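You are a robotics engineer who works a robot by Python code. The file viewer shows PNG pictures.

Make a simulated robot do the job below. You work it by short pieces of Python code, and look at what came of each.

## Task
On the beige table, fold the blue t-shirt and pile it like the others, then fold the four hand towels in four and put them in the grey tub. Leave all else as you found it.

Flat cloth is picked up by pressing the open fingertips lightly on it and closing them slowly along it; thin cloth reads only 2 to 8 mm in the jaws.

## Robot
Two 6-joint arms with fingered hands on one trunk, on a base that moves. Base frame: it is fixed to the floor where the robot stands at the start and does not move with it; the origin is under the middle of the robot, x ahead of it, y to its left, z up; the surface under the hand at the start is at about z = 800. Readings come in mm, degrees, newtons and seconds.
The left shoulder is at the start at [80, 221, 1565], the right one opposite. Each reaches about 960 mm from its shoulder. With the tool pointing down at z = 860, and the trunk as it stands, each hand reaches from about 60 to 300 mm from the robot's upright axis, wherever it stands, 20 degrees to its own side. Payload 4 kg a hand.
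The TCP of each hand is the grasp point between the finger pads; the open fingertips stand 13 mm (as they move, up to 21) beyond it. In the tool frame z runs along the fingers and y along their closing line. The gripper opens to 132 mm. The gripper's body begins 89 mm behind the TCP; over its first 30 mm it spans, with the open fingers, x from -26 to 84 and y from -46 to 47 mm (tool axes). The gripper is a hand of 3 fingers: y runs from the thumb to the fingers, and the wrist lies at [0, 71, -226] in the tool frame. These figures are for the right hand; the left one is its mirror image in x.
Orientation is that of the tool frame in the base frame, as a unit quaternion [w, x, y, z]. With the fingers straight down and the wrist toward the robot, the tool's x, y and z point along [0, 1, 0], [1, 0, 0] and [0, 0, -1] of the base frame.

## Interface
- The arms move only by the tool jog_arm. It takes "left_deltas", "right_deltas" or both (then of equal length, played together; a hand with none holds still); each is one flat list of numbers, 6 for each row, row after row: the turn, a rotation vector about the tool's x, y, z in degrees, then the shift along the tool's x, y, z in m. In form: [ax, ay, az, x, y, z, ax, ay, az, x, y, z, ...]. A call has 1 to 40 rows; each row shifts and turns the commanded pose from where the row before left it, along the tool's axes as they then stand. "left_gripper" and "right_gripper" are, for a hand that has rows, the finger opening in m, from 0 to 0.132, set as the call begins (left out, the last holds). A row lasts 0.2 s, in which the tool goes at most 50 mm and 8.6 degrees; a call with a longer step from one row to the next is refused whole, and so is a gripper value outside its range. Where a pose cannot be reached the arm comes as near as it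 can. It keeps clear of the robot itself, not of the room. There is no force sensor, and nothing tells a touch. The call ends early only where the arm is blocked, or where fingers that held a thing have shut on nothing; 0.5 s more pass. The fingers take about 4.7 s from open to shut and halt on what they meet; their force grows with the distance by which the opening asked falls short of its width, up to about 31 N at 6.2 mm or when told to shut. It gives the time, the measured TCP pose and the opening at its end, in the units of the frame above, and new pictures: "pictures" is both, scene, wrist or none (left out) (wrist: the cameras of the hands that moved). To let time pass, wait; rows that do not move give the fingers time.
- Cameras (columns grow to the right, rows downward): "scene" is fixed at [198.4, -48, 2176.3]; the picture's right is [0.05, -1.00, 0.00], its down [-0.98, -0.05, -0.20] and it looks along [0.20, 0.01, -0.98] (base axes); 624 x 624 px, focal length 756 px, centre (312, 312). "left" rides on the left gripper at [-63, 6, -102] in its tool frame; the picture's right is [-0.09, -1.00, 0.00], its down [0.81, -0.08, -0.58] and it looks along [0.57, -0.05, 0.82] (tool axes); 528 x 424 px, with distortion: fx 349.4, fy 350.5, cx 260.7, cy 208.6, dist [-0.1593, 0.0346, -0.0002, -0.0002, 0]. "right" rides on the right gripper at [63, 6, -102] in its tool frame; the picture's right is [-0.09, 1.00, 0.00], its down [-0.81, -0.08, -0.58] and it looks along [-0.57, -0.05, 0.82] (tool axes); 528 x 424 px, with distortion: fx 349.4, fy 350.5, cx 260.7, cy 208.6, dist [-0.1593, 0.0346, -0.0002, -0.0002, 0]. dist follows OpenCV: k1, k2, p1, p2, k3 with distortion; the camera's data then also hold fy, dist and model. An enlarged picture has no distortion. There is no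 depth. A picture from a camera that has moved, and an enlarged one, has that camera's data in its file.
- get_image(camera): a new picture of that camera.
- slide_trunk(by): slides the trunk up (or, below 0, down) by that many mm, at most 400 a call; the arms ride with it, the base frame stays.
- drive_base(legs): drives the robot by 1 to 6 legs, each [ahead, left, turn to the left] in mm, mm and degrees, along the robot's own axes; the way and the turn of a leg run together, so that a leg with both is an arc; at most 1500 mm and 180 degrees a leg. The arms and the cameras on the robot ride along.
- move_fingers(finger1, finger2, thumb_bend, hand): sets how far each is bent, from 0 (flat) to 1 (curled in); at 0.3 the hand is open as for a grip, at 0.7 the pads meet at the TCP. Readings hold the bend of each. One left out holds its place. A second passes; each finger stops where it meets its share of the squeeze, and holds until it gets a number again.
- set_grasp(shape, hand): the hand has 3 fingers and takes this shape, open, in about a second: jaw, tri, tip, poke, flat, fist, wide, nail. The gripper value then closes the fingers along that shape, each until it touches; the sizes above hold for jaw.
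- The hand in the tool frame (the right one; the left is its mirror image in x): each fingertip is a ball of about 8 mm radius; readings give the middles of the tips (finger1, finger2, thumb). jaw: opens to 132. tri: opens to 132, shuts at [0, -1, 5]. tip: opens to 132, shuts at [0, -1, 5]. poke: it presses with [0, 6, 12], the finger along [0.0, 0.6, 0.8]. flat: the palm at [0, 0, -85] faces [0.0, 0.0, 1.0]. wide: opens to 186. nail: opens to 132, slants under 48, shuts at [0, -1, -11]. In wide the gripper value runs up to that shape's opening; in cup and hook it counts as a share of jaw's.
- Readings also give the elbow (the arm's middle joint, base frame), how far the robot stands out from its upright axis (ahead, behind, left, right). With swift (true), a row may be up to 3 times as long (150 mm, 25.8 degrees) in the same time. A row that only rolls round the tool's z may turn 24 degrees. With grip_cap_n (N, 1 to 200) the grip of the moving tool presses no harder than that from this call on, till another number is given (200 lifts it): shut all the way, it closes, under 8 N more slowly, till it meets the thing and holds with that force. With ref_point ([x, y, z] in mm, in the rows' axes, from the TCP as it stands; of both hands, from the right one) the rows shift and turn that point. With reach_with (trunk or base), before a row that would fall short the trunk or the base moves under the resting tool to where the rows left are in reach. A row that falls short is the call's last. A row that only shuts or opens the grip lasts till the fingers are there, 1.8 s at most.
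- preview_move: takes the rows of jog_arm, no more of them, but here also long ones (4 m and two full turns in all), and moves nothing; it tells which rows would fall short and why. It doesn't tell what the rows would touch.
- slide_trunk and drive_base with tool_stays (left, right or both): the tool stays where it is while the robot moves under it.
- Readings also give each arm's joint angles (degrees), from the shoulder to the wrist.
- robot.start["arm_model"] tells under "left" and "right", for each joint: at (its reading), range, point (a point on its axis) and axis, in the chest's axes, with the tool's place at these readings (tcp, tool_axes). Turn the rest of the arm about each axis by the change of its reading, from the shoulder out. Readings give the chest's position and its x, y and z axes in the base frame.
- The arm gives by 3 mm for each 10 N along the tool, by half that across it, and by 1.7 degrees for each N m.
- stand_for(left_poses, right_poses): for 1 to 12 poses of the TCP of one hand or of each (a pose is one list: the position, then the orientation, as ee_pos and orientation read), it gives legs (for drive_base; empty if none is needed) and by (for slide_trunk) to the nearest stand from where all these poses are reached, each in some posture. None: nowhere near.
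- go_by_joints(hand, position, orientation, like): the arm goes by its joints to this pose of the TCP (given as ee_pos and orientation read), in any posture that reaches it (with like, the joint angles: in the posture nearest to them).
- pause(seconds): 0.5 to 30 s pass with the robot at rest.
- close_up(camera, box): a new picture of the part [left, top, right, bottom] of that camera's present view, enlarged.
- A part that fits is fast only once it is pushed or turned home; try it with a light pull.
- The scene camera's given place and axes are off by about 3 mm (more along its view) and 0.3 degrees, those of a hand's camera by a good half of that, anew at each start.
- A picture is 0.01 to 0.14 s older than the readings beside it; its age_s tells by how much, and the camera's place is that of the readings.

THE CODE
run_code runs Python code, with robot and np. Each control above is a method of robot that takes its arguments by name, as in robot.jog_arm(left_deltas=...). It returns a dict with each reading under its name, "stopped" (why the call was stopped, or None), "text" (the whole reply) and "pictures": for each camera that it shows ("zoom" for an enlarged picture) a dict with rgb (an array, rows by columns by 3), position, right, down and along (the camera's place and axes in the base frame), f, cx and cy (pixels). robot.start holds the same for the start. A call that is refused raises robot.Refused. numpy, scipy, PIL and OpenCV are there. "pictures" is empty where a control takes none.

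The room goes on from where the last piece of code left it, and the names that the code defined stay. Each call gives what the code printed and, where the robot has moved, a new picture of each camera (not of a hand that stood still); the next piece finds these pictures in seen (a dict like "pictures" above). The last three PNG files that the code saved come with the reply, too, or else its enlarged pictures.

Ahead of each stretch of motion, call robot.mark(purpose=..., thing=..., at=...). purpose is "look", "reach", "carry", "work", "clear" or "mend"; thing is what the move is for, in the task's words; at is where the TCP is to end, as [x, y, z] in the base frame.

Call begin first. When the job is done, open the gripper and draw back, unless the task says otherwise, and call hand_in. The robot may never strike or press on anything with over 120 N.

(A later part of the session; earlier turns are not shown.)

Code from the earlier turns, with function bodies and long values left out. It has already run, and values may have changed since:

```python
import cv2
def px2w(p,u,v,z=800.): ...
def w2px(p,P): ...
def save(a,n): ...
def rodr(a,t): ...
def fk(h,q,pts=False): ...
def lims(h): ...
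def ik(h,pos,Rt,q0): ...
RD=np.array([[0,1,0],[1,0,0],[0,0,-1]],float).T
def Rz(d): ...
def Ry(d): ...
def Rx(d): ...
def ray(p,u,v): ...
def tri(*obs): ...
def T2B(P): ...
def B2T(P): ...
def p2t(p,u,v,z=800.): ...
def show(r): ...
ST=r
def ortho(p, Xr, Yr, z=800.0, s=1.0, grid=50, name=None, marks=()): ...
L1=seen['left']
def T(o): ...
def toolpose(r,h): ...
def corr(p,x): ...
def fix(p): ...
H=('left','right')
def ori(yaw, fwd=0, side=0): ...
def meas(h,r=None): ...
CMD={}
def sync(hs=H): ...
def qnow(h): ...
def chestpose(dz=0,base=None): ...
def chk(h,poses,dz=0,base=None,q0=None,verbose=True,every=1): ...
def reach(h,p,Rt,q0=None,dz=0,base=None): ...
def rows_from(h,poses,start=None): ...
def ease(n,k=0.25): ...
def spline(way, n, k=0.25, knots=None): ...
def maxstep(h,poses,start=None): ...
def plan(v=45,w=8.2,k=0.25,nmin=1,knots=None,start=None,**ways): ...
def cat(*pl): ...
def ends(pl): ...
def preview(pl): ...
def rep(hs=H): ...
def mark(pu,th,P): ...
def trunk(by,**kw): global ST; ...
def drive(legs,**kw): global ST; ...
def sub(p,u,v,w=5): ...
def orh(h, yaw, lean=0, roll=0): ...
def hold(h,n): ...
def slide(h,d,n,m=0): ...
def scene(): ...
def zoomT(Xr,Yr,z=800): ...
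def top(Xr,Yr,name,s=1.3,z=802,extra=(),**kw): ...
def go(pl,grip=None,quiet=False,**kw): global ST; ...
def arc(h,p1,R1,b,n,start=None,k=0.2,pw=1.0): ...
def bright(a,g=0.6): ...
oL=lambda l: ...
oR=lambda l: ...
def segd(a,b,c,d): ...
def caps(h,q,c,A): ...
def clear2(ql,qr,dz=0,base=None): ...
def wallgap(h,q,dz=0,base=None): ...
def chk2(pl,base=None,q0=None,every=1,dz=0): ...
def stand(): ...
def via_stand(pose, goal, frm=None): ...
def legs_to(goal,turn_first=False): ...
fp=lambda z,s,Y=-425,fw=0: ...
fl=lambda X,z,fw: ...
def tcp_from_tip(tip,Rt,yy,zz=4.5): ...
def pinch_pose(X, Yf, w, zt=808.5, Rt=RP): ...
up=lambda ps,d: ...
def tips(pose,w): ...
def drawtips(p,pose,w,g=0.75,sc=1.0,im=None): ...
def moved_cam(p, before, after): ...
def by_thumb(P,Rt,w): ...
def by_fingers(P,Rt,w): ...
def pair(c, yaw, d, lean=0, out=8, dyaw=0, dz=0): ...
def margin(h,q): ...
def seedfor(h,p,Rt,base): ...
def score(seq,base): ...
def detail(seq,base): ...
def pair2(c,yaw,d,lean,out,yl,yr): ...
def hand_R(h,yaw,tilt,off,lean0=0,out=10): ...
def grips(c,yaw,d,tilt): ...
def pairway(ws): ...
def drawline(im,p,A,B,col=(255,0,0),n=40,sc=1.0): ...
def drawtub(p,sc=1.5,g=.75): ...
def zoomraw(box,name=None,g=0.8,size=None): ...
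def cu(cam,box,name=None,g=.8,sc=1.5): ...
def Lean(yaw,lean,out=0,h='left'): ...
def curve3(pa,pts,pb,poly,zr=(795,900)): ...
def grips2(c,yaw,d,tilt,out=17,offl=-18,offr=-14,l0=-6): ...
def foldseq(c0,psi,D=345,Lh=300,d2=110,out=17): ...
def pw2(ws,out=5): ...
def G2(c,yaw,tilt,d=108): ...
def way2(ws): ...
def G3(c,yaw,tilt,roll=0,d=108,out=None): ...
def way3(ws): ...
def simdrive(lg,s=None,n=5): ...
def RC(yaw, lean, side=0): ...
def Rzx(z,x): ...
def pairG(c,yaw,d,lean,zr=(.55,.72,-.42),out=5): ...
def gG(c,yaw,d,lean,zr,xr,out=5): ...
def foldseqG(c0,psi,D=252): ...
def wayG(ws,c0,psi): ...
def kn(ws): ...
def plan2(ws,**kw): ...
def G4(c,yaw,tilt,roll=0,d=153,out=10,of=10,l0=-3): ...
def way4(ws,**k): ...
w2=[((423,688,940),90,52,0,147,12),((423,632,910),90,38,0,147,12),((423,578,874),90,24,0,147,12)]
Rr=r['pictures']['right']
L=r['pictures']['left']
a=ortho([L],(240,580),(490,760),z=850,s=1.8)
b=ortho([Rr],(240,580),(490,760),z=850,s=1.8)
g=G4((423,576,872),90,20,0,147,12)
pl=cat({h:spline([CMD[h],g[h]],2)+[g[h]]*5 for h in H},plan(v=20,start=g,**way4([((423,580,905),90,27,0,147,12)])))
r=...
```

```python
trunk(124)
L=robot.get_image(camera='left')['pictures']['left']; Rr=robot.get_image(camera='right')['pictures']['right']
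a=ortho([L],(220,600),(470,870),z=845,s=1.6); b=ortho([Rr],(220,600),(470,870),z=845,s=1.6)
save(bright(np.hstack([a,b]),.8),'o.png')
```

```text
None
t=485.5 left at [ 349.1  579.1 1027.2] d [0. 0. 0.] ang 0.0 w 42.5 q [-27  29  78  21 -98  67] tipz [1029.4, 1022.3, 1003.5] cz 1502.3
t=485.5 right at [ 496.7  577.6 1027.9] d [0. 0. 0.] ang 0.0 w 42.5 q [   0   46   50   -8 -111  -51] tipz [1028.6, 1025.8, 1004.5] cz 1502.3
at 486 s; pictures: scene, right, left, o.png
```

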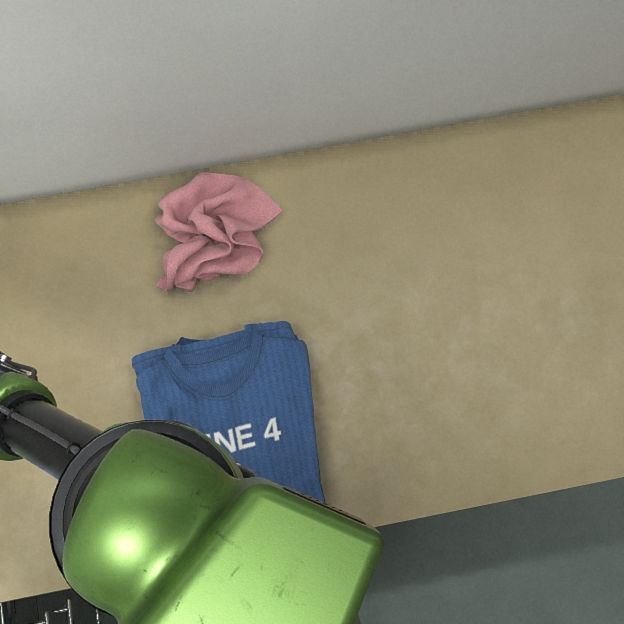

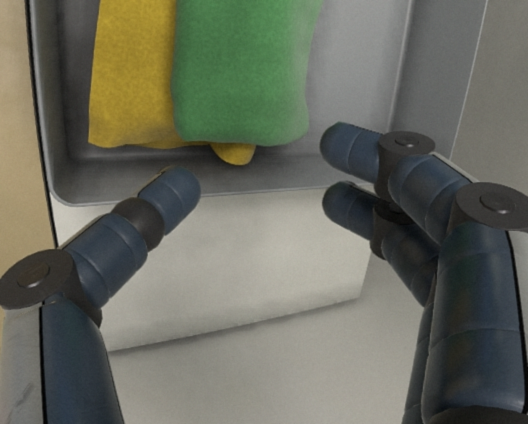

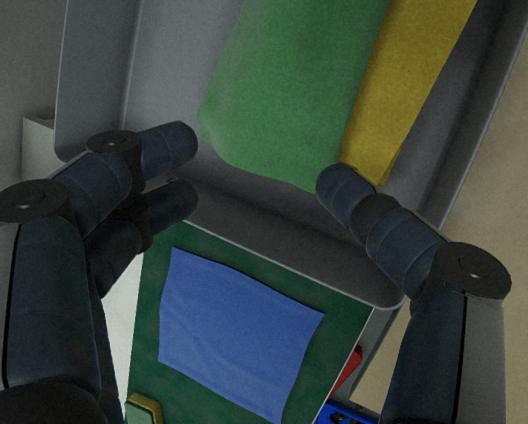

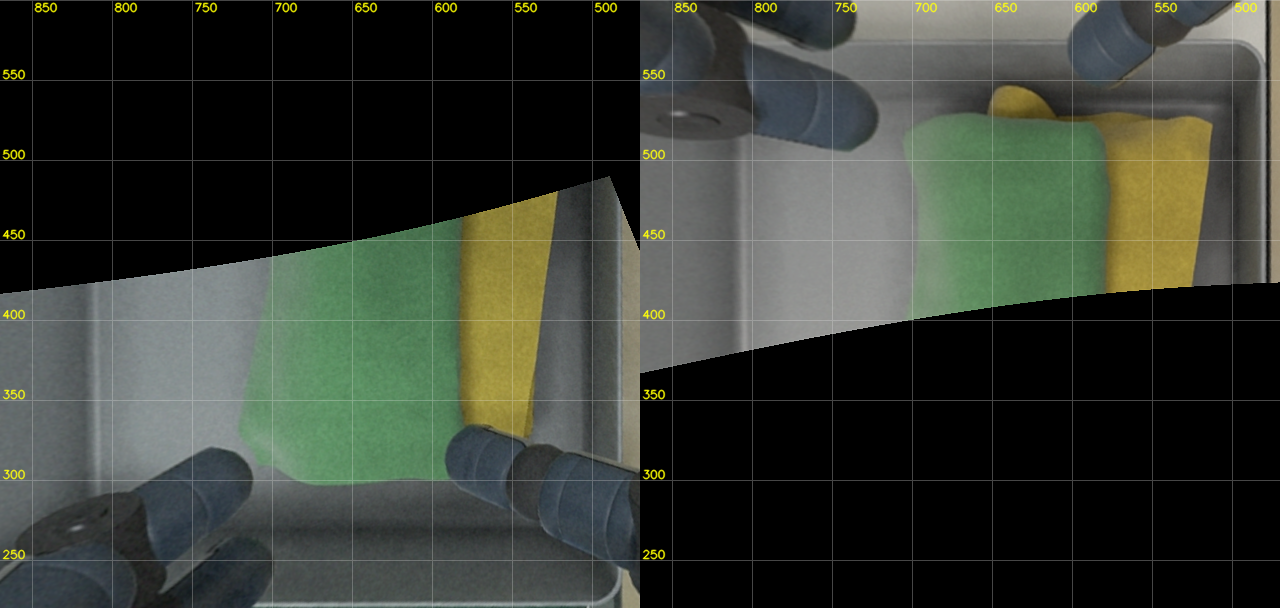

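```python
Zp=zoomraw([148,162,288,302],None)
im=cv2.resize(bright(L1['rgb'],.75)[30:270,0:290],None,fx=3.5,fy=3.5,interpolation=cv2.INTER_CUBIC); save(im,'a.png')
print('P1',T(tri((L1,101.5,51),(Zp,960/1.6,343/1.6))))
print('B'); E=curve3(Zp,np.array([(925,372),(890,403),(850,435),(800,470),(740,488),(660,492)])/1.6,L1,[(101.5,51),(118,78),(137,107),(151,135),(158,165),(160,195),(163,220),(172,236)])
print('A'); S_=curve3(Zp,np.array([(925,308),(880,263),(835,220),(790,178)])/1.6,L1,[(101.5,51),(80,70),(58,88),(38,103),(20,122),(5,145)])
```

```text
P1 (array([ 664.9, -137.9,  810.3]), [0.2, 0.2])
B
[ 658.7 -127.3  811. ] res 0.2
[ 651.  -116.6  813.5] res 0.0
[ 644.6 -104.6  812.5] res 0.1
[634.9 -90.  820.5] res 0.0
[638.9 -73.3 802.5] res 0.0
[623.6 -53.9 857. ] res 3.8
A
[ 672.8 -130.3  820.5] res 0.2
[ 685.4 -120.7  826. ] res 0.2
[ 700.3 -111.2  823.5] res 0.1
[ 711.2 -101.5  831. ] res 0.1
at 486 s; pictures: a.png
```

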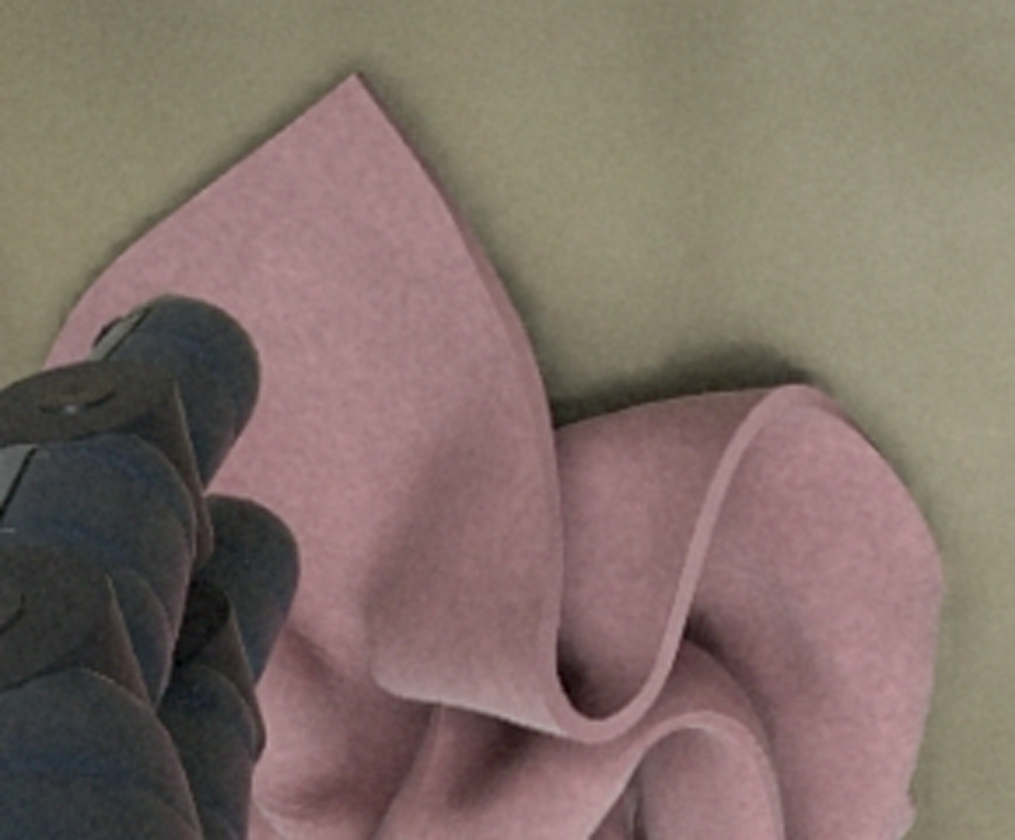

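```python
eP=np.array([-.53,.848,0]); nP=np.array([.848,.53,0]); P1=np.array([665.5,-138,0])
RP=Rz(-148)@Ry(4)@RD; PP=by_fingers(P1+27*eP+5*nP+[0,0,810],RP,34); print(PP[0],np.round(tips(PP,34)).tolist())
liftP=[(np.array([640,-125,900.]),Rzx((.35,.1,-.93),(.65,-.7,.2))),(np.array([580,-190,1030.]),Rzx((.6,-.25,-.76),(.75,.0,.6))),(np.array([510,-250,1130.]),Rzx((.78,-.3,-.55),(.55,.55,.55))),(np.array([480,-280,1190.]),Lean(-15,68,5,'left'))]
for b in [(10,-310,-25),(-10,-290,-20),(20,-270,-15),(-20,-310,-25)]:
    print(b); detail([{'left':p} for p in [PP]+liftP],(*b,1502))
```

```text
[676.28377312 -99.42311631 816.73173209] [[662.0, -123.0, 810.0], [649.0, -102.0, 810.0], [699.0, -86.0, 815.0]]
(10, -310, -25)
[676, -99, 817] e0 [25, 9, 69, -32, -44, -132] elb[274, -144, 1139] |  
[640, -125, 900] e0 [16, -6, 95, -51, -53, -104] elb[177, -144, 1126] |  
[580, -190, 1030] e0 [12, -16, 127, -34, -80, -72] elb[108, -129, 1132] |  
[510, -250, 1130] e0 [-4, -23, 146, -29, -101, -32] elb[75, -89, 1143] |  
[480, -280, 1190] e55 [-4, -26, 147, -4, -92, 9] elb[64, -82, 1147] |  
(-10, -290, -20)
[676, -99, 817] e0 [16, 16, 60, -36, -45, -125] elb[280, -121, 1153] |  
[640, -125, 900] e0 [7, 1, 89, -53, -56, -101] elb[182, -120, 1128] |  
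[580, -190, 1030] e0 [3, -10, 121, -36, -83, -68] elb[116, -103, 1126] |  
[510, -250, 1130] e0 [-12, -15, 140, -30, -104, -31] elb[89, -79, 1130] |  
[480, -280, 1190] e21 [-12, -16, 147, -5, -103, 11] elb[82, -74, 1132] |  
(20, -270, -15)
[676, -99, 817] e0 [7, 14, 63, -38, -48, -121] elb[281, -97, 1149] |  
[640, -125, 900] e0 [-3, 0, 89, -54, -61, -97] elb[190, -90, 1128] |  
[580, -190, 1030] e0 [-9, -10, 121, -38, -87, -64] elb[130, -67, 1126] |  
[510, -250, 1130] e0 [-25, -14, 139, -33, -108, -25] elb[114, -45, 1129] |  
[480, -280, 1190] e14 [-27, -15, 147, -9, -105, 18] elb[108, -37, 1130] |  
(-20, -310, -25)
[676, -99, 817] e0 [25, 15, 62, -33, -43, -130] elb[278, -144, 1150] |  
[640, -125, 900] e0 [17, -1, 91, -50, -53, -105] elb[177, -149, 1127] |  
[580, -190, 1030] e0 [14, -12, 123, -33, -80, -73] elb[107, -136, 1127] |  
[510, -250, 1130] e0 [0, -19, 143, -27, -101, -36] elb[70, -109, 1135] |  
[480, -280, 1190] e36 [2, -20, 147, 0, -99, 4] elb[62, -108, 1136] |
at 486 s; pictures: none, as the robot has not moved
```

```python
Gp=(-75,-320,-25); lg=legs_to(Gp); simdrive(lg,n=10)
liftP=[(np.array([650,-125,900.]),Rzx((.35,.1,-.93),(.65,-.7,.2))),(np.array([600,-190,1030.]),Rzx((.6,-.25,-.76),(.75,.0,.6))),(np.array([540,-260,1130.]),Rzx((.78,-.3,-.55),(.55,.55,.55))),(np.array([500,-300,1190.]),Lean(-15,68,5,'left'))]
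detail([{'left':p} for p in [PP]+liftP],(*Gp,1502))
```

```text
[-35.  45.] 48 [[440.0, 481.0], [586.0, 458.0]] col 28 Yext 413
[-16.   6.] 40 [[516.0, 370.0], [657.0, 328.0]] col 30 Yext 373
[ -2. -36.] 32 [[575.0, 250.0], [709.0, 188.0]] col 25 Yext 326
[  5. -79.] 24 [[617.0, 123.0], [741.0, 43.0]] col 13 Yext 272
[   7. -122.] 15 [[641.0, -9.0], [752.0, -106.0]] col -5 Yext 212
[   2. -166.] 7 [[646.0, -143.0], [742.0, -254.0]] col -28 Yext 147
[  -9. -208.] -1 [[632.0, -276.0], [712.0, -400.0]] col -54 Yext 84
[ -26. -248.] -9 [[599.0, -406.0], [661.0, -540.0]] col -52 Yext 69
[ -48. -286.] -17 [[549.0, -530.0], [591.0, -671.0]] col -56 Yext 51
[ -75. -320.] -25 [[481.0, -645.0], [503.0, -791.0]] col -64 Yext 32
[676, -99, 817] e0 [26, 27, 44, -37, -37, -126] elb[293, -150, 1185] |  
[650, -125, 900] e0 [19, 9, 79, -50, -49, -105] elb[186, -163, 1138] |  
[600, -190, 1030] e0 [17, -1, 112, -31, -78, -76] elb[124, -159, 1127] |  
[540, -260, 1130] e0 [7, -6, 132, -24, -100, -42] elb[91, -154, 1126] |  
[500, -300, 1190] e0 [7, -8, 143, 2, -107, 1] elb[74, -149, 1126] |
at 486 s; pictures: none, as the robot has not moved
```

```python
s=stand()
def relpose(p,Rt,s=None):
    s=stand() if s is None else s; M=Rz(s[2]); return M@np.array([p[0],p[1],0.])+[s[0],s[1],p[2]],M@Rt
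tg={'left':relpose((560,150,1020),Lean(-35,40,0,'left')),'right':relpose((470,-230,1020),Lean(-10,48,0,'right'))}
md={'left':relpose((610,20,1025),Lean(10,38,8,'left')),'right':relpose((620,-215,1025),Lean(20,40,8,'right'))}
pl=plan2({h:[md[h],tg[h]] for h in H}); chk2(pl,every=3); r=preview(pl)
if 'every row is in reach' in r['text']:
    mark('reach','pink hand towel',PP[0])
    go(pl,grip={'left':34,'right':48}); lg=legs_to(Gp); simdrive(lg); drive(lg); print(ST['text'][-100:],stand())
```

```text
0 [342, 581, 1027] e0 [-26, 29, 78, 20, -100, 63] wall381 | [495, 568, 1028] e0 [1, 43, 54, -7, -112, -49] wall188 gap 30
2 [309, 588, 1026] e0 [-25, 24, 85, 14, -105, 49] wall420 | [484, 526, 1027] e3 [4, 29, 76, -1, -115, -40] wall207 gap 61
3 [289, 592, 1026] e0 [-24, 21, 89, 11, -108, 40] wall446 | [476, 502, 1026] e3 [5, 23, 86, 3, -115, -35] wall222 gap 82
6 [220, 608, 1024] e0 [-16, 12, 100, 5, -113, 8] wall535 | [444, 427, 1023] e0 [5, 4, 110, 4, -113, -16] wall297 gap 153
9 [143, 626, 1021] e0 [-5, 7, 107, 1, -114, -27] wall612 | [402, 353, 1020] e0 [-1, -12, 125, -1, -106, 8] wall353 gap 234
10 [130, 629, 1020] e0 [-3, 6, 108, 0, -114, -33] wall625 | [394, 342, 1020] e0 [-3, -15, 127, -2, -104, 12] wall361 gap 248
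11 rows: right hand would fall short: row 3, 4 (row 3: joint 5 at its end (1 is at the shoulder); short by 13.0 mm and 3.0 degrees; another posture of the arm reaches the last pose; with reach_with the robot looks for a place from which the rows are in reach)
left fingertips at the last pose, as now bent (base frame): [[6.0, 645.0, 1036.0], [-7.0, 666.0, 1035.0], [-39.0, 629.0, 999.0]]
right fingertips at the last pose, as now bent (base frame): [[304.0, 451.0, 1039.0], [325.0, 439.0, 1039.0], [294.0, 410.0, 995.0]]
at 486 s; pictures: scene
```

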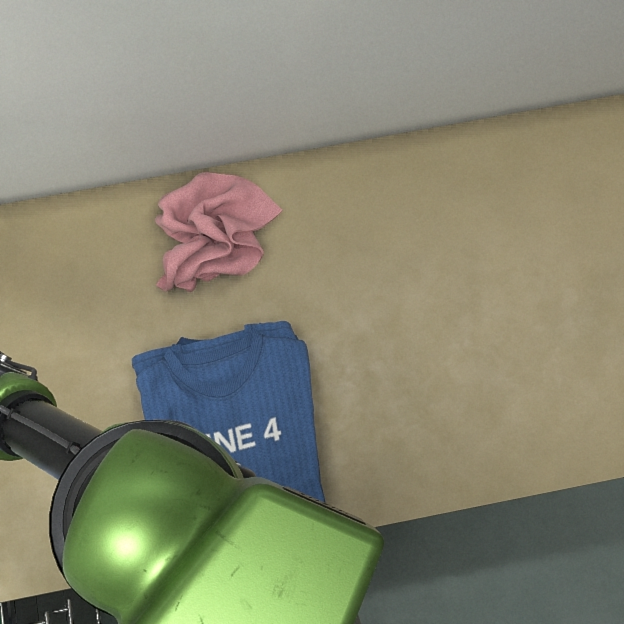

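```python
tg={'left':relpose((560,150,1015),Lean(-35,44,0,'left')),'right':relpose((480,-230,1015),Lean(-10,50,0,'right'))}
md={'left':relpose((625,-5,1022),Lean(18,40,8,'left')),'right':relpose((660,-210,1020),Lean(27,42,8,'right'))}
pl=plan2({h:[md[h],tg[h]] for h in H}); chk2(pl,every=3); r=preview(pl)
if 'every row is in reach' in r['text']:
    mark('reach','pink hand towel',PP[0])
    go(pl,grip={'left':34,'right':48}); lg=legs_to(Gp); simdrive(lg); drive(lg); print(ST['text'][-100:],stand())
```

```text
0 [344, 581, 1027] e0 [-27, 29, 78, 19, -99, 64] wall378 | [496, 570, 1027] e0 [1, 43, 54, -6, -111, -49] wall186 gap 29
3 [300, 595, 1022] e0 [-27, 21, 87, 6, -104, 43] wall431 | [485, 517, 1020] e0 [6, 23, 83, 5, -110, -38] wall208 gap 74
6 [231, 611, 1019] e0 [-18, 12, 100, 4, -108, 10] wall524 | [457, 444, 1017] e0 [5, 6, 106, 4, -108, -17] wall289 gap 144
9 [145, 627, 1015] e0 [-4, 5, 108, 2, -109, -27] wall610 | [408, 364, 1015] e0 [-1, -12, 123, -1, -102, 8] wall347 gap 232
10 [130, 629, 1015] e0 [-1, 4, 108, 2, -109, -33] wall625 | [400, 350, 1015] e0 [-3, -15, 125, -2, -101, 12] wall355 gap 248
11 rows: every row is in reach
left fingertips at the last pose, as now bent (base frame): [[5.0, 645.0, 1033.0], [-8.0, 665.0, 1032.0], [-37.0, 630.0, 992.0]]
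right fingertips at the last pose, as now bent (base frame): [[308.0, 460.0, 1034.0], [329.0, 448.0, 1035.0], [298.0, 420.0, 990.0]]
t=489.1 left at [ 129.1  628.8 1015.9] d [-0.4 -0.4  0.9] ang 0.3 w 32.8 q [  -2    4  109    2 -109  -32] tipz [1021.0, 1020.3, 987.1] cz 1502.4
t=489.1 right at [ 399.5  350.4 1015.6] d [-0.   0.4  0.6] ang 0.2 w 48.0 q [  -3  -15  126   -2 -101   12] tipz [1028.4, 1028.9, 980.4] cz 1502.4
[-16.   6.] 40 [[318.0, 479.0], [500.0, 136.0]] col 30 Yext 373
[  5. -79.] 24 [[458.0, 283.0], [537.0, -97.0]] col 13 Yext 272
[   2. -166.] 7 [[537.0, 55.0], [508.0, -332.0]] col -28 Yext 147
[ -26. -248.] -9 [[550.0, -186.0], [414.0, -549.0]] col -52 Yext 69
[ -75. -320.] -25 [[495.0, -420.0], [263.0, -731.0]] col -64 Yext 32
t 493.1 stopped None
left [ 499.8 -417.5 1015.7] w 32.8 q [-1.7, 3.6, 0.0, 109.3, 2.2, -109.4, -32.5]
right [ 267.7 -728.5 1015.6] w 48.0 q [-2.8, -15.2, 0.0, 125.7, -2.5, -100.7, 12.4]
base [ -70.4 -320.4] -11.3 chest z 1502.4
xes: [[0.9809, -0.1946, -0.0016], [0.1946, 0.9809, -0.0009], [0.0018, 0.0006, 1.0]]
cut short: leg 1 [ -70.432081   -320.41673172  -24.85       1502.4       ]
at 493 s; pictures: scene, right, left
```

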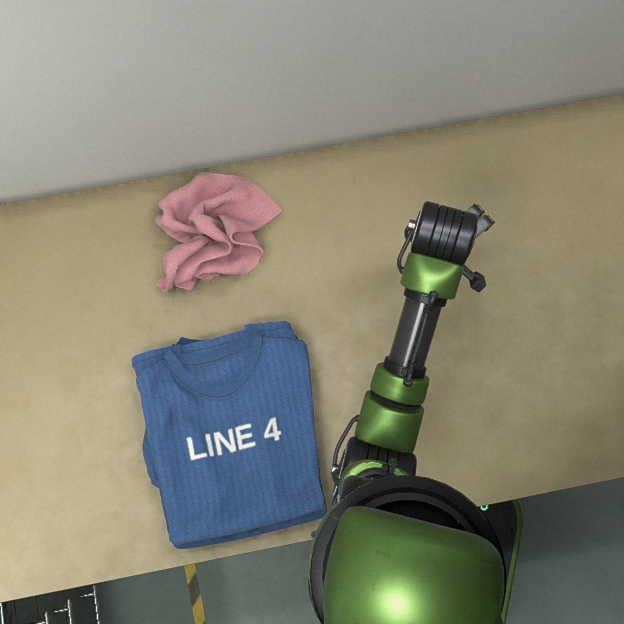

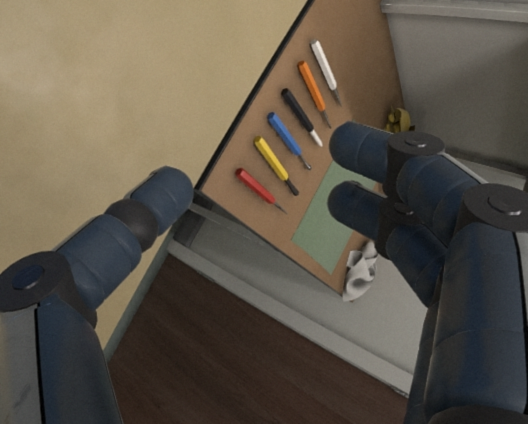

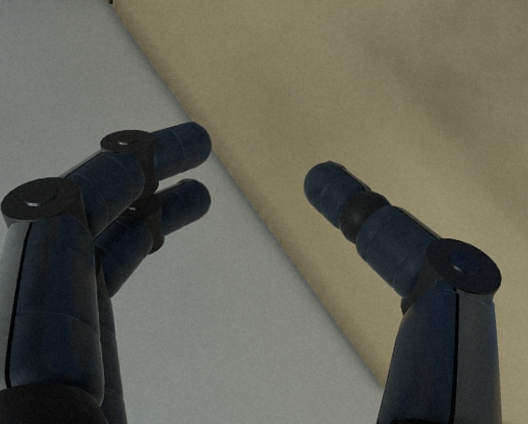

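```python
pre=(PP[0]+[-4,-4,45],RP)
pl=plan(left=[(np.array([610,-240,960.]),Rzx((.3,-.15,-.94),(.92,-.2,.3))),pre]); chk2(pl,every=2); r=preview(pl)
if 'every row is in reach' in r['text']:
    r=go(pl,pictures='wrist'); L=r['pictures']['left']
    za=cu('left',[130,40,410,265],None); save(drawtips(za,PP,34,sc=1.8),'a.png')
```

```text
0 [507, -407, 1014] e0 [-1, 5, 107, 0, -110, -36] wall248 gap 262
2 [536, -364, 1005] e0 [3, 8, 104, -10, -109, -51] wall219 gap 312
4 [569, -312, 989] e0 [6, 10, 99, -22, -103, -67] wall186 gap 318
6 [598, -262, 969] e0 [8, 11, 94, -32, -92, -79] wall157 gap 318
8 [624, -213, 946] e0 [12, 12, 87, -36, -80, -93] wall131 gap 318
10 [646, -167, 916] e0 [18, 15, 79, -34, -67, -110] wall109 gap 318
12 [664, -125, 882] e0 [23, 19, 67, -32, -54, -126] wall86 gap 318
14 [672, -103, 862] e0 [25, 22, 60, -30, -47, -134] wall74 gap 318
15 rows: every row is in reach
left fingertips at the last pose, as now bent (base frame): [[652.0, 47.0, 856.0], [668.0, 30.0, 854.0], [695.0, 75.0, 860.0]]
t=497.2 left at [ 671.8 -103.4  861.9] d [-0.5  0.1  0.2] ang 0.2 w 33.1 q [  25   21   62  -30  -47 -134] tipz [847.1, 845.6, 851.8] cz 1502.4
at 497 s; pictures: scene, left, a.png
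```

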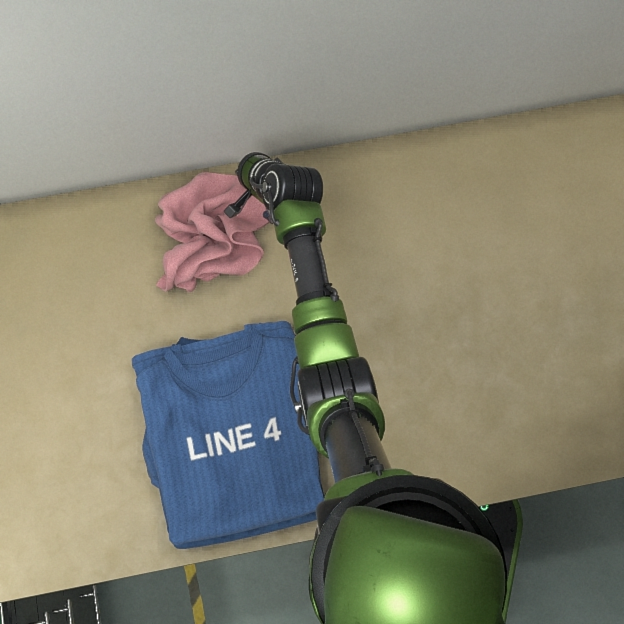

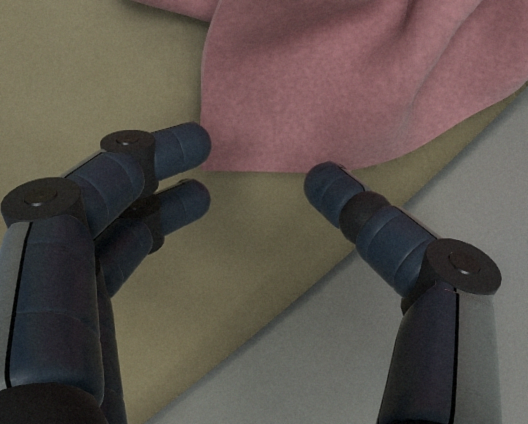

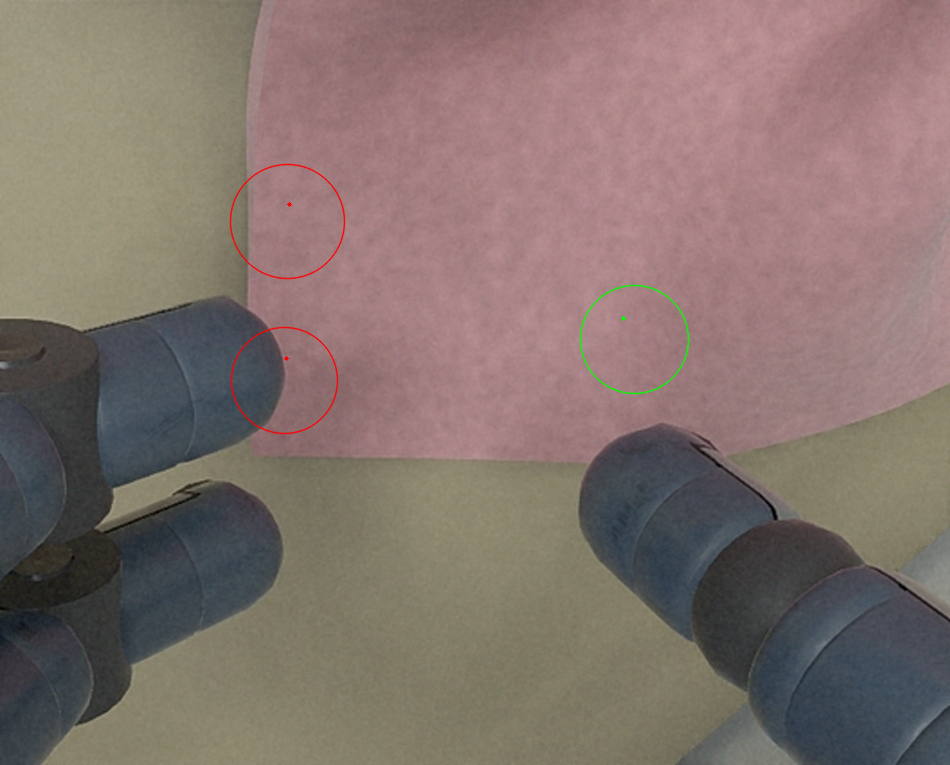

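```python
RP=Rz(-148)@Ry(1.5)@RD; PP=by_fingers(P1+26*eP+5*nP+[0,0,810],RP,34)
pl=plan(v=20,left=[PP]); pl['left']+=[PP]; r=preview(pl)
if 'every row is in reach' in r['text']:
    go(pl); r=go({'left':hold('left',8)},grip={'left':0},pictures='wrist'); print(ST['left_bend'])
pl=plan(v=40,left=liftP); chk2(pl,every=3); r=preview(pl)
```

```text
4 rows: every row is in reach
left fingertips at the last pose, as now bent (base frame): [[655.0, 51.0, 810.0], [672.0, 34.0, 809.0], [699.0, 79.0, 813.0]]
t=498.7 left at [ 676.  -101.2  817.4] d [-1.  -1.1  1.7] ang 0.2 w 33.5 q [  26   27   45  -33  -39 -129] tipz [803.7, 803.8, 806.2] cz 1502.4
t=502.4 left at [ 676.3 -101.3  817.3] d [-0.7 -1.1  1.6] ang 0.2 w 0.0 q [  26   27   45  -33  -39 -129] tipz [804.1, 804.4, 805.4] cz 1502.4
[0.71, 0.71, 0.7]
0 [674, -103, 826] e0 [25, 25, 49, -34, -40, -127] wall73 gap 318
3 [655, -119, 884] e0 [21, 12, 74, -46, -48, -111] wall100 gap 318
6 [632, -146, 950] e0 [19, 5, 93, -41, -61, -98] wall123 gap 318
9 [610, -177, 1007] e0 [18, 1, 107, -33, -73, -83] wall145 gap 318
12 [576, -219, 1074] e0 [13, -3, 121, -28, -88, -63] wall179 gap 318
15 [537, -263, 1135] e0 [6, -6, 133, -23, -101, -39] wall218 gap 317
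18 [512, -289, 1173] e0 [5, -6, 140, -10, -109, -17] wall243 gap 317
21 [501, -299, 1189] e0 [5, -8, 143, 0, -107, -1] wall254 gap 310
22 [500, -300, 1190] e0 [6, -9, 143, 2, -107, 1] wall255 gap 308
23 rows: every row is in reach
left fingertips at the last pose, as now bent (base frame): [[560.0, -188.0, 1193.0], [563.0, -164.0, 1193.0], [556.0, -176.0, 1182.0]]
at 502 s; pictures: scene, left
```

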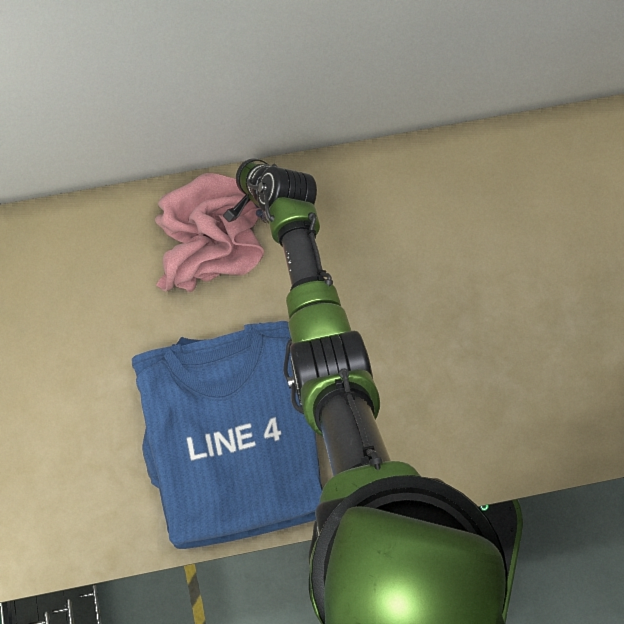

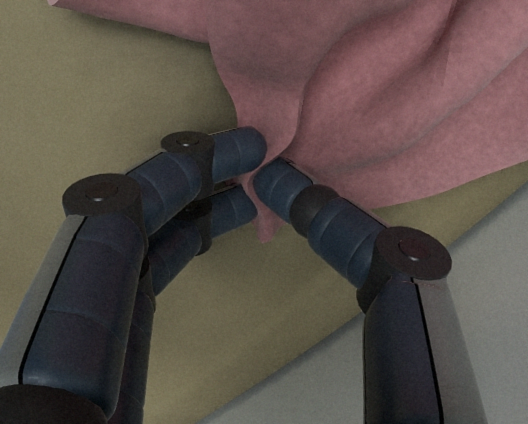

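```python
mark('work','pink hand towel',(500,-300,1272))
go(pl); print(ST['left_bend']); trunk(82)
zz=zoomraw([230,130,480,380],'z.png',size=1.5)
```

```text
t=508.3 left at [ 498.4 -300.8 1189.6] d [-1.6 -0.8 -0.4] ang 0.2 w 0.0 q [   5   -9  144    2 -107    1] tipz [1184.4, 1185.1, 1173.2] cz 1502.4
[0.71, 0.71, 0.7]
None
t=509.9 left at [ 498.  -300.4 1271.4] d [0. 0. 0.] ang 0.0 w 0.0 q [   5   -9  144    2 -107    1] tipz [1266.2, 1266.9, 1255.0] cz 1584.6
t=509.9 right at [ 266.6 -728.8 1097. ] d [0. 0. 0.] ang 0.0 w 48.0 q [  -3  -15  126   -2 -101   12] tipz [1109.7, 1110.2, 1061.8] cz 1584.6
at 510 s; pictures: scene, right, left, z.png
```

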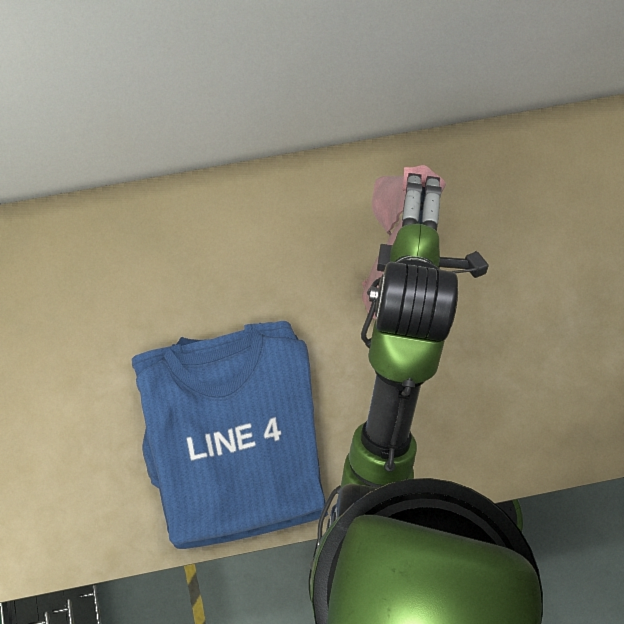

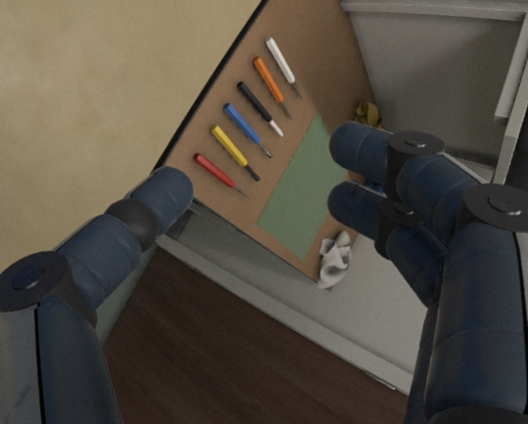

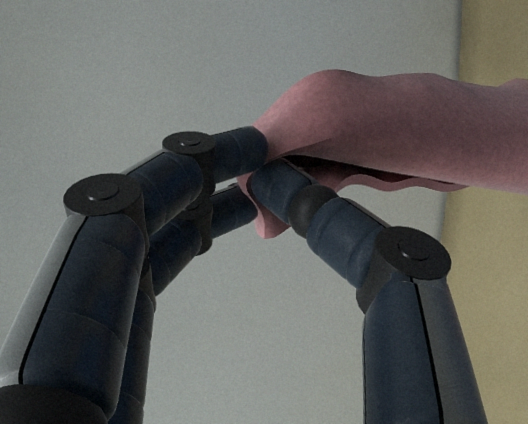

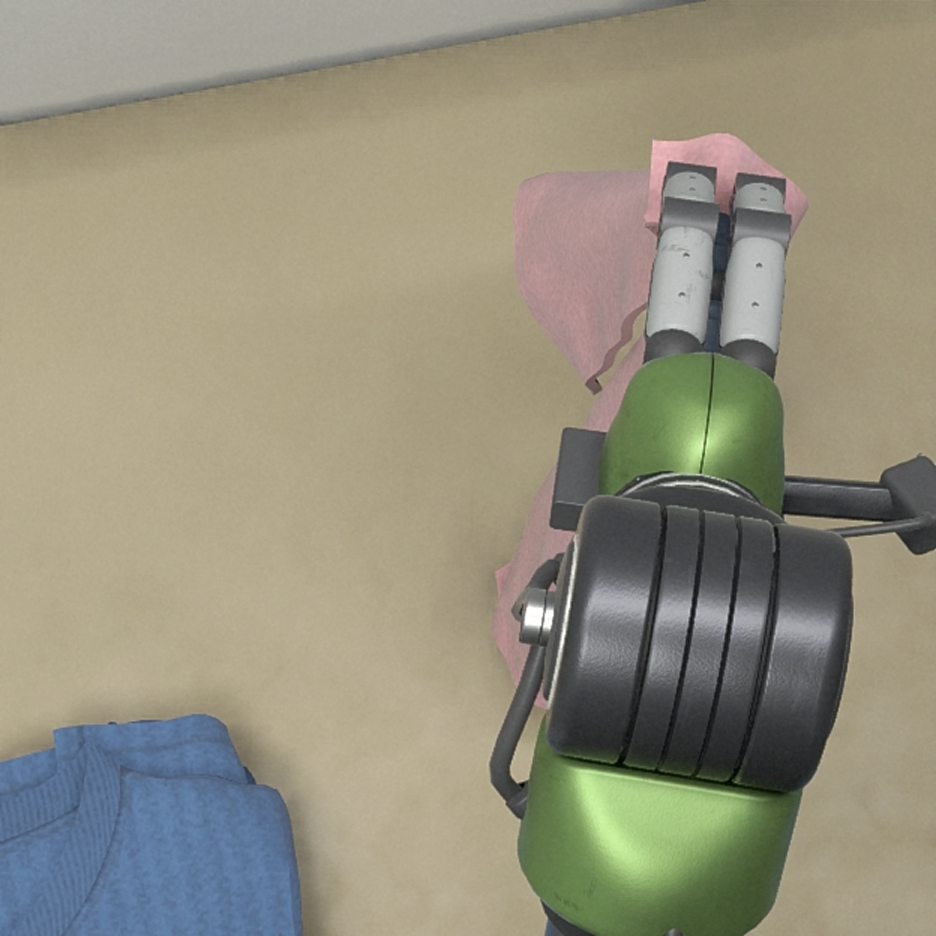

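```python
tg=(np.array([335,-440,945.]),Lean(50,60,0,'right'))
pl=plan(right=[(np.array([305,-590,1020.]),Lean(5,56,0,'right')),tg]); chk2(pl,every=3); r=preview(pl)
if 'every row is in reach' in r['text']:
    mark('reach','pink hand towel',(430,-320,880))
    r=go(pl,pictures='wrist'); Rr=r['pictures']['right']
    save(cv2.resize(bright(Rr['rgb'],.8),None,fx=2,fy=2,interpolation=cv2.INTER_CUBIC),'a.png')
```

```text
0 [270, -718, 1091] e0 [-4, -15, 124, -2, -99, 11] wall485 gap 302
3 [291, -647, 1051] e0 [-9, -19, 119, 1, -87, -4] wall464 gap 289
6 [310, -569, 1009] e0 [-15, -18, 110, 6, -77, -22] wall445 gap 281
9 [326, -493, 970] e0 [-19, -13, 99, 13, -72, -42] wall429 gap 268
12 [335, -440, 945] e0 [-23, -7, 88, 17, -69, -56] wall420 gap 255
13 rows: every row is in reach
right fingertips at the last pose, as now bent (base frame): [[428.0, -326.0, 970.0], [449.0, -337.0, 971.0], [424.0, -361.0, 915.0]]
t=516.9 right at [ 336.1 -440.3  945.3] d [ 1.1 -0.3  0.3] ang 0.2 w 48.0 q [-23  -7  89  16 -69 -56] tipz [961.9, 962.4, 907.3] cz 1584.6
at 517 s; pictures: scene, right, a.png
```

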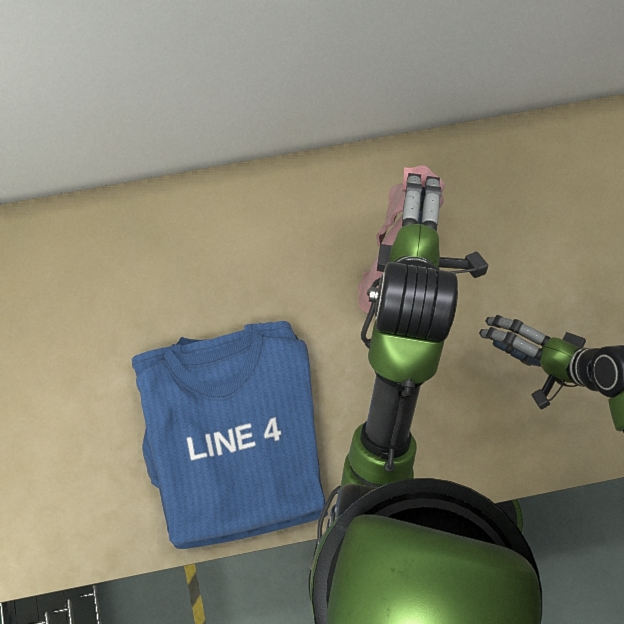

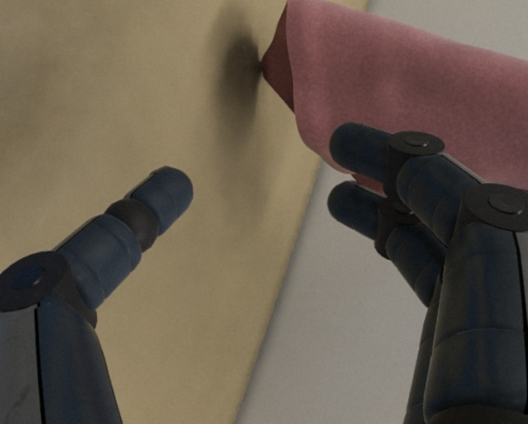

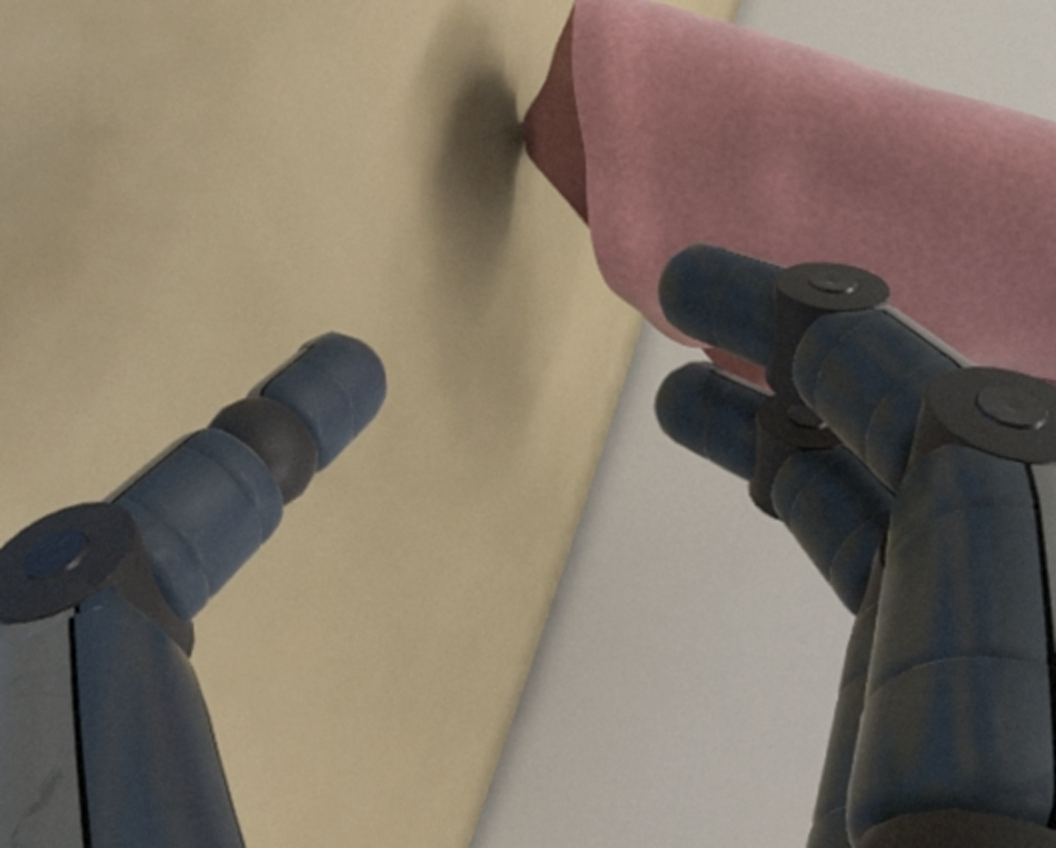

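```python
zz=zoomraw([320,170,470,320],'z.png',size=1.5)
L=robot.get_image(camera='left')['pictures']['left']; Rr=robot.get_image(camera='right')['pictures']['right']
save(np.hstack([bright(L['rgb'],.7),bright(Rr['rgb'],.8)]),'a.png')
print(p2t(Rr,261,66,803).round(),p2t(Rr,261,66,820).round())
```

```text
[ 509. -269.  803.] [ 485. -286.  820.]
at 517 s; pictures: z.png, a.png
```

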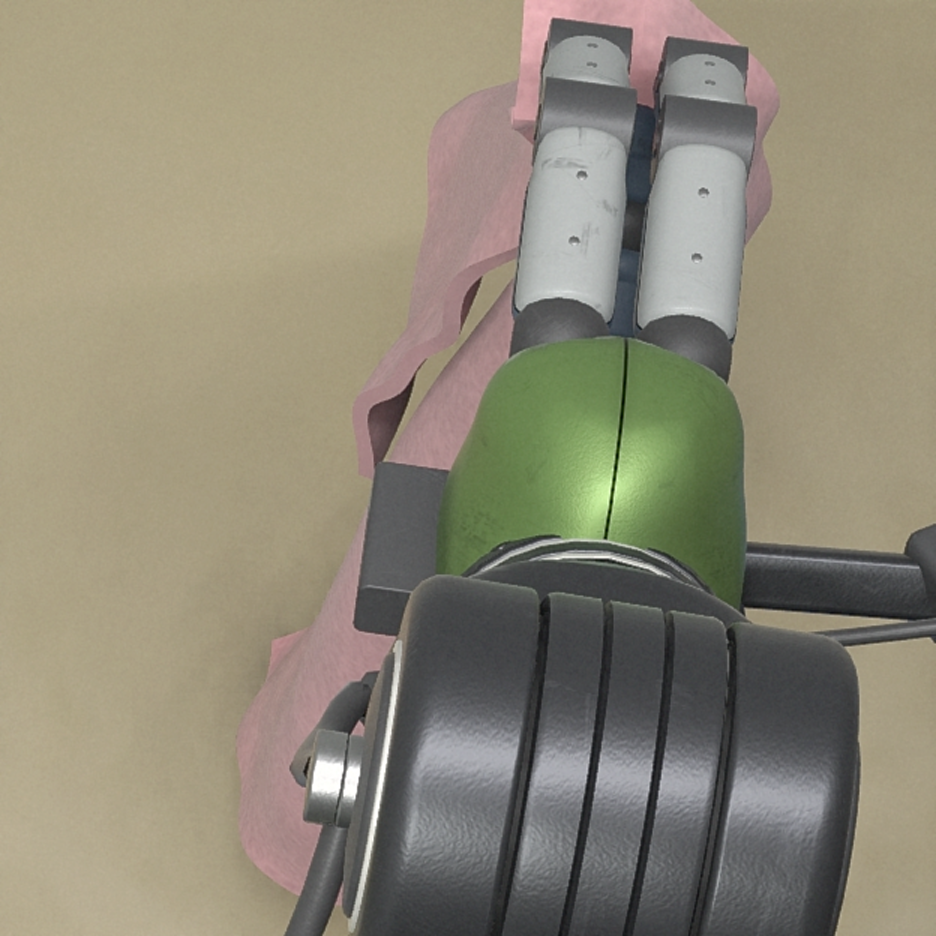

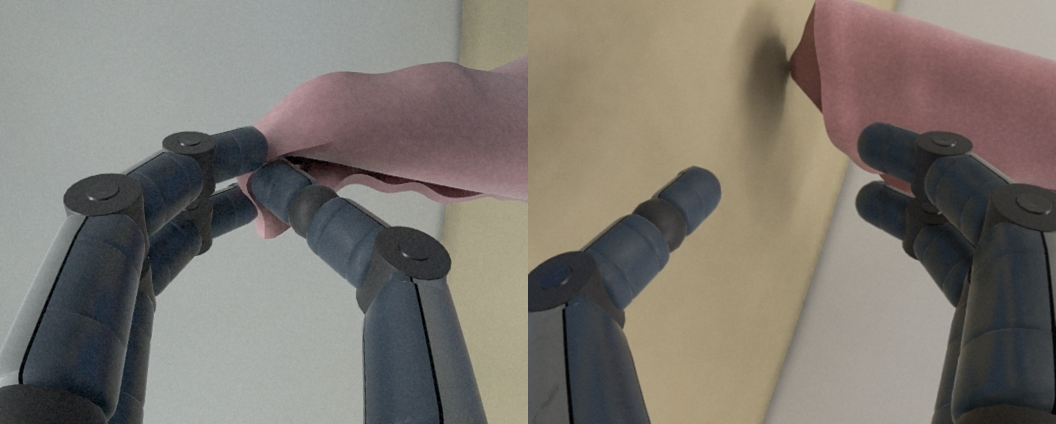

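```python
tg=(np.array([480,-262,1288.]),Lean(-98,62,0,'left'))
pl=plan(w=7,left=[(np.array([495,-285,1282.]),Lean(-55,68,0,'left')),tg]); chk2(pl,every=3); r=preview(pl)
if 'every row is in reach' in r['text']:
    mark('work','pink hand towel',tg[0])
    r=go(pl); print(ST['left_bend'])
```

```text
0 [498, -299, 1272] e0 [7, -9, 143, 4, -107, -2] wall257 gap 258
3 [497, -292, 1278] e0 [20, -5, 141, 17, -112, -24] wall258 gap 289
5 [495, -286, 1281] e6 [27, -2, 137, 25, -115, -39] wall259 gap 300
6 [494, -283, 1283] e16 [29, -1, 135, 28, -115, -46] wall260 gap 303
7 [493, -280, 1284] e29 [30, 0, 132, 30, -115, -53] wall260 gap 304
8 [491, -276, 1285] e41 [31, 1, 129, 31, -115, -60] wall260 gap 305
9 [489, -273, 1286] e54 [32, 3, 127, 32, -115, -67] wall260 gap 305
10 [486, -270, 1287] e67 [32, 4, 124, 33, -115, -73] wall260 gap 305
11 [483, -266, 1288] e79 [32, 5, 121, 33, -115, -80] wall256 gap 305
12 [481, -263, 1288] e88 [32, 6, 119, 33, -115, -84] wall247 gap 305
13 [480, -262, 1288] e93 [32, 7, 118, 33, -115, -87] wall241 gap 305
14 rows: left hand would fall short: row 6, 7, 8, 9, 10, 11, 12, 13 (row 6: joint 5 at its end (1 is at the shoulder); short by 2.0 mm and 3.0 degrees; no clear posture reaches the last pose from here; it does with the base -212.0 mm ahead and 212.0 to the left; it does with the tool turned by [-20.0, -12.0, 19.0] degrees about the base axes; with reach_with the robot looks for a place from which the rows are in reach)
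left fingertips at the last pose, as now bent (base frame): [[517.0, -151.0, 1291.0], [541.0, -149.0, 1292.0], [529.0, -143.0, 1281.0]]
at 517 s; pictures: scene
```

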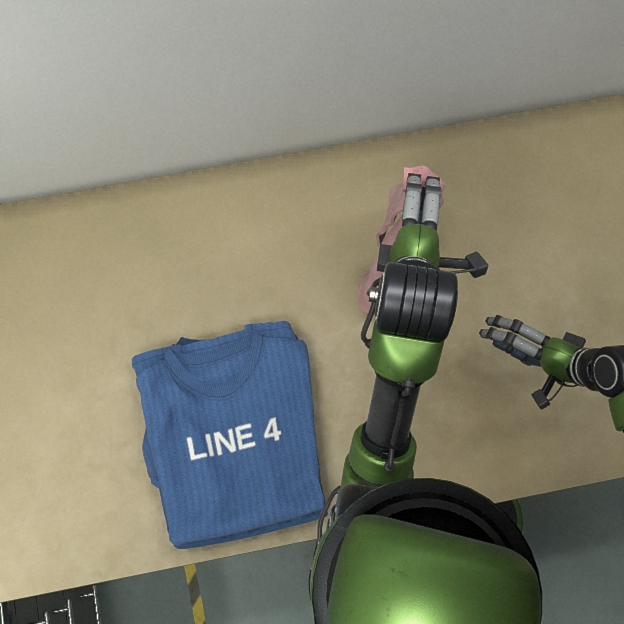

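```python
zz=zoomraw([320,170,470,320],'z.png',size=1.5)
Rr=robot.get_image(camera='right')['pictures']['right']
save(cv2.resize(bright(Rr['rgb'],.8),None,fx=2,fy=2,interpolation=cv2.INTER_CUBIC),'a.png')
```

```text
at 517 s; pictures: z.png, a.png
```

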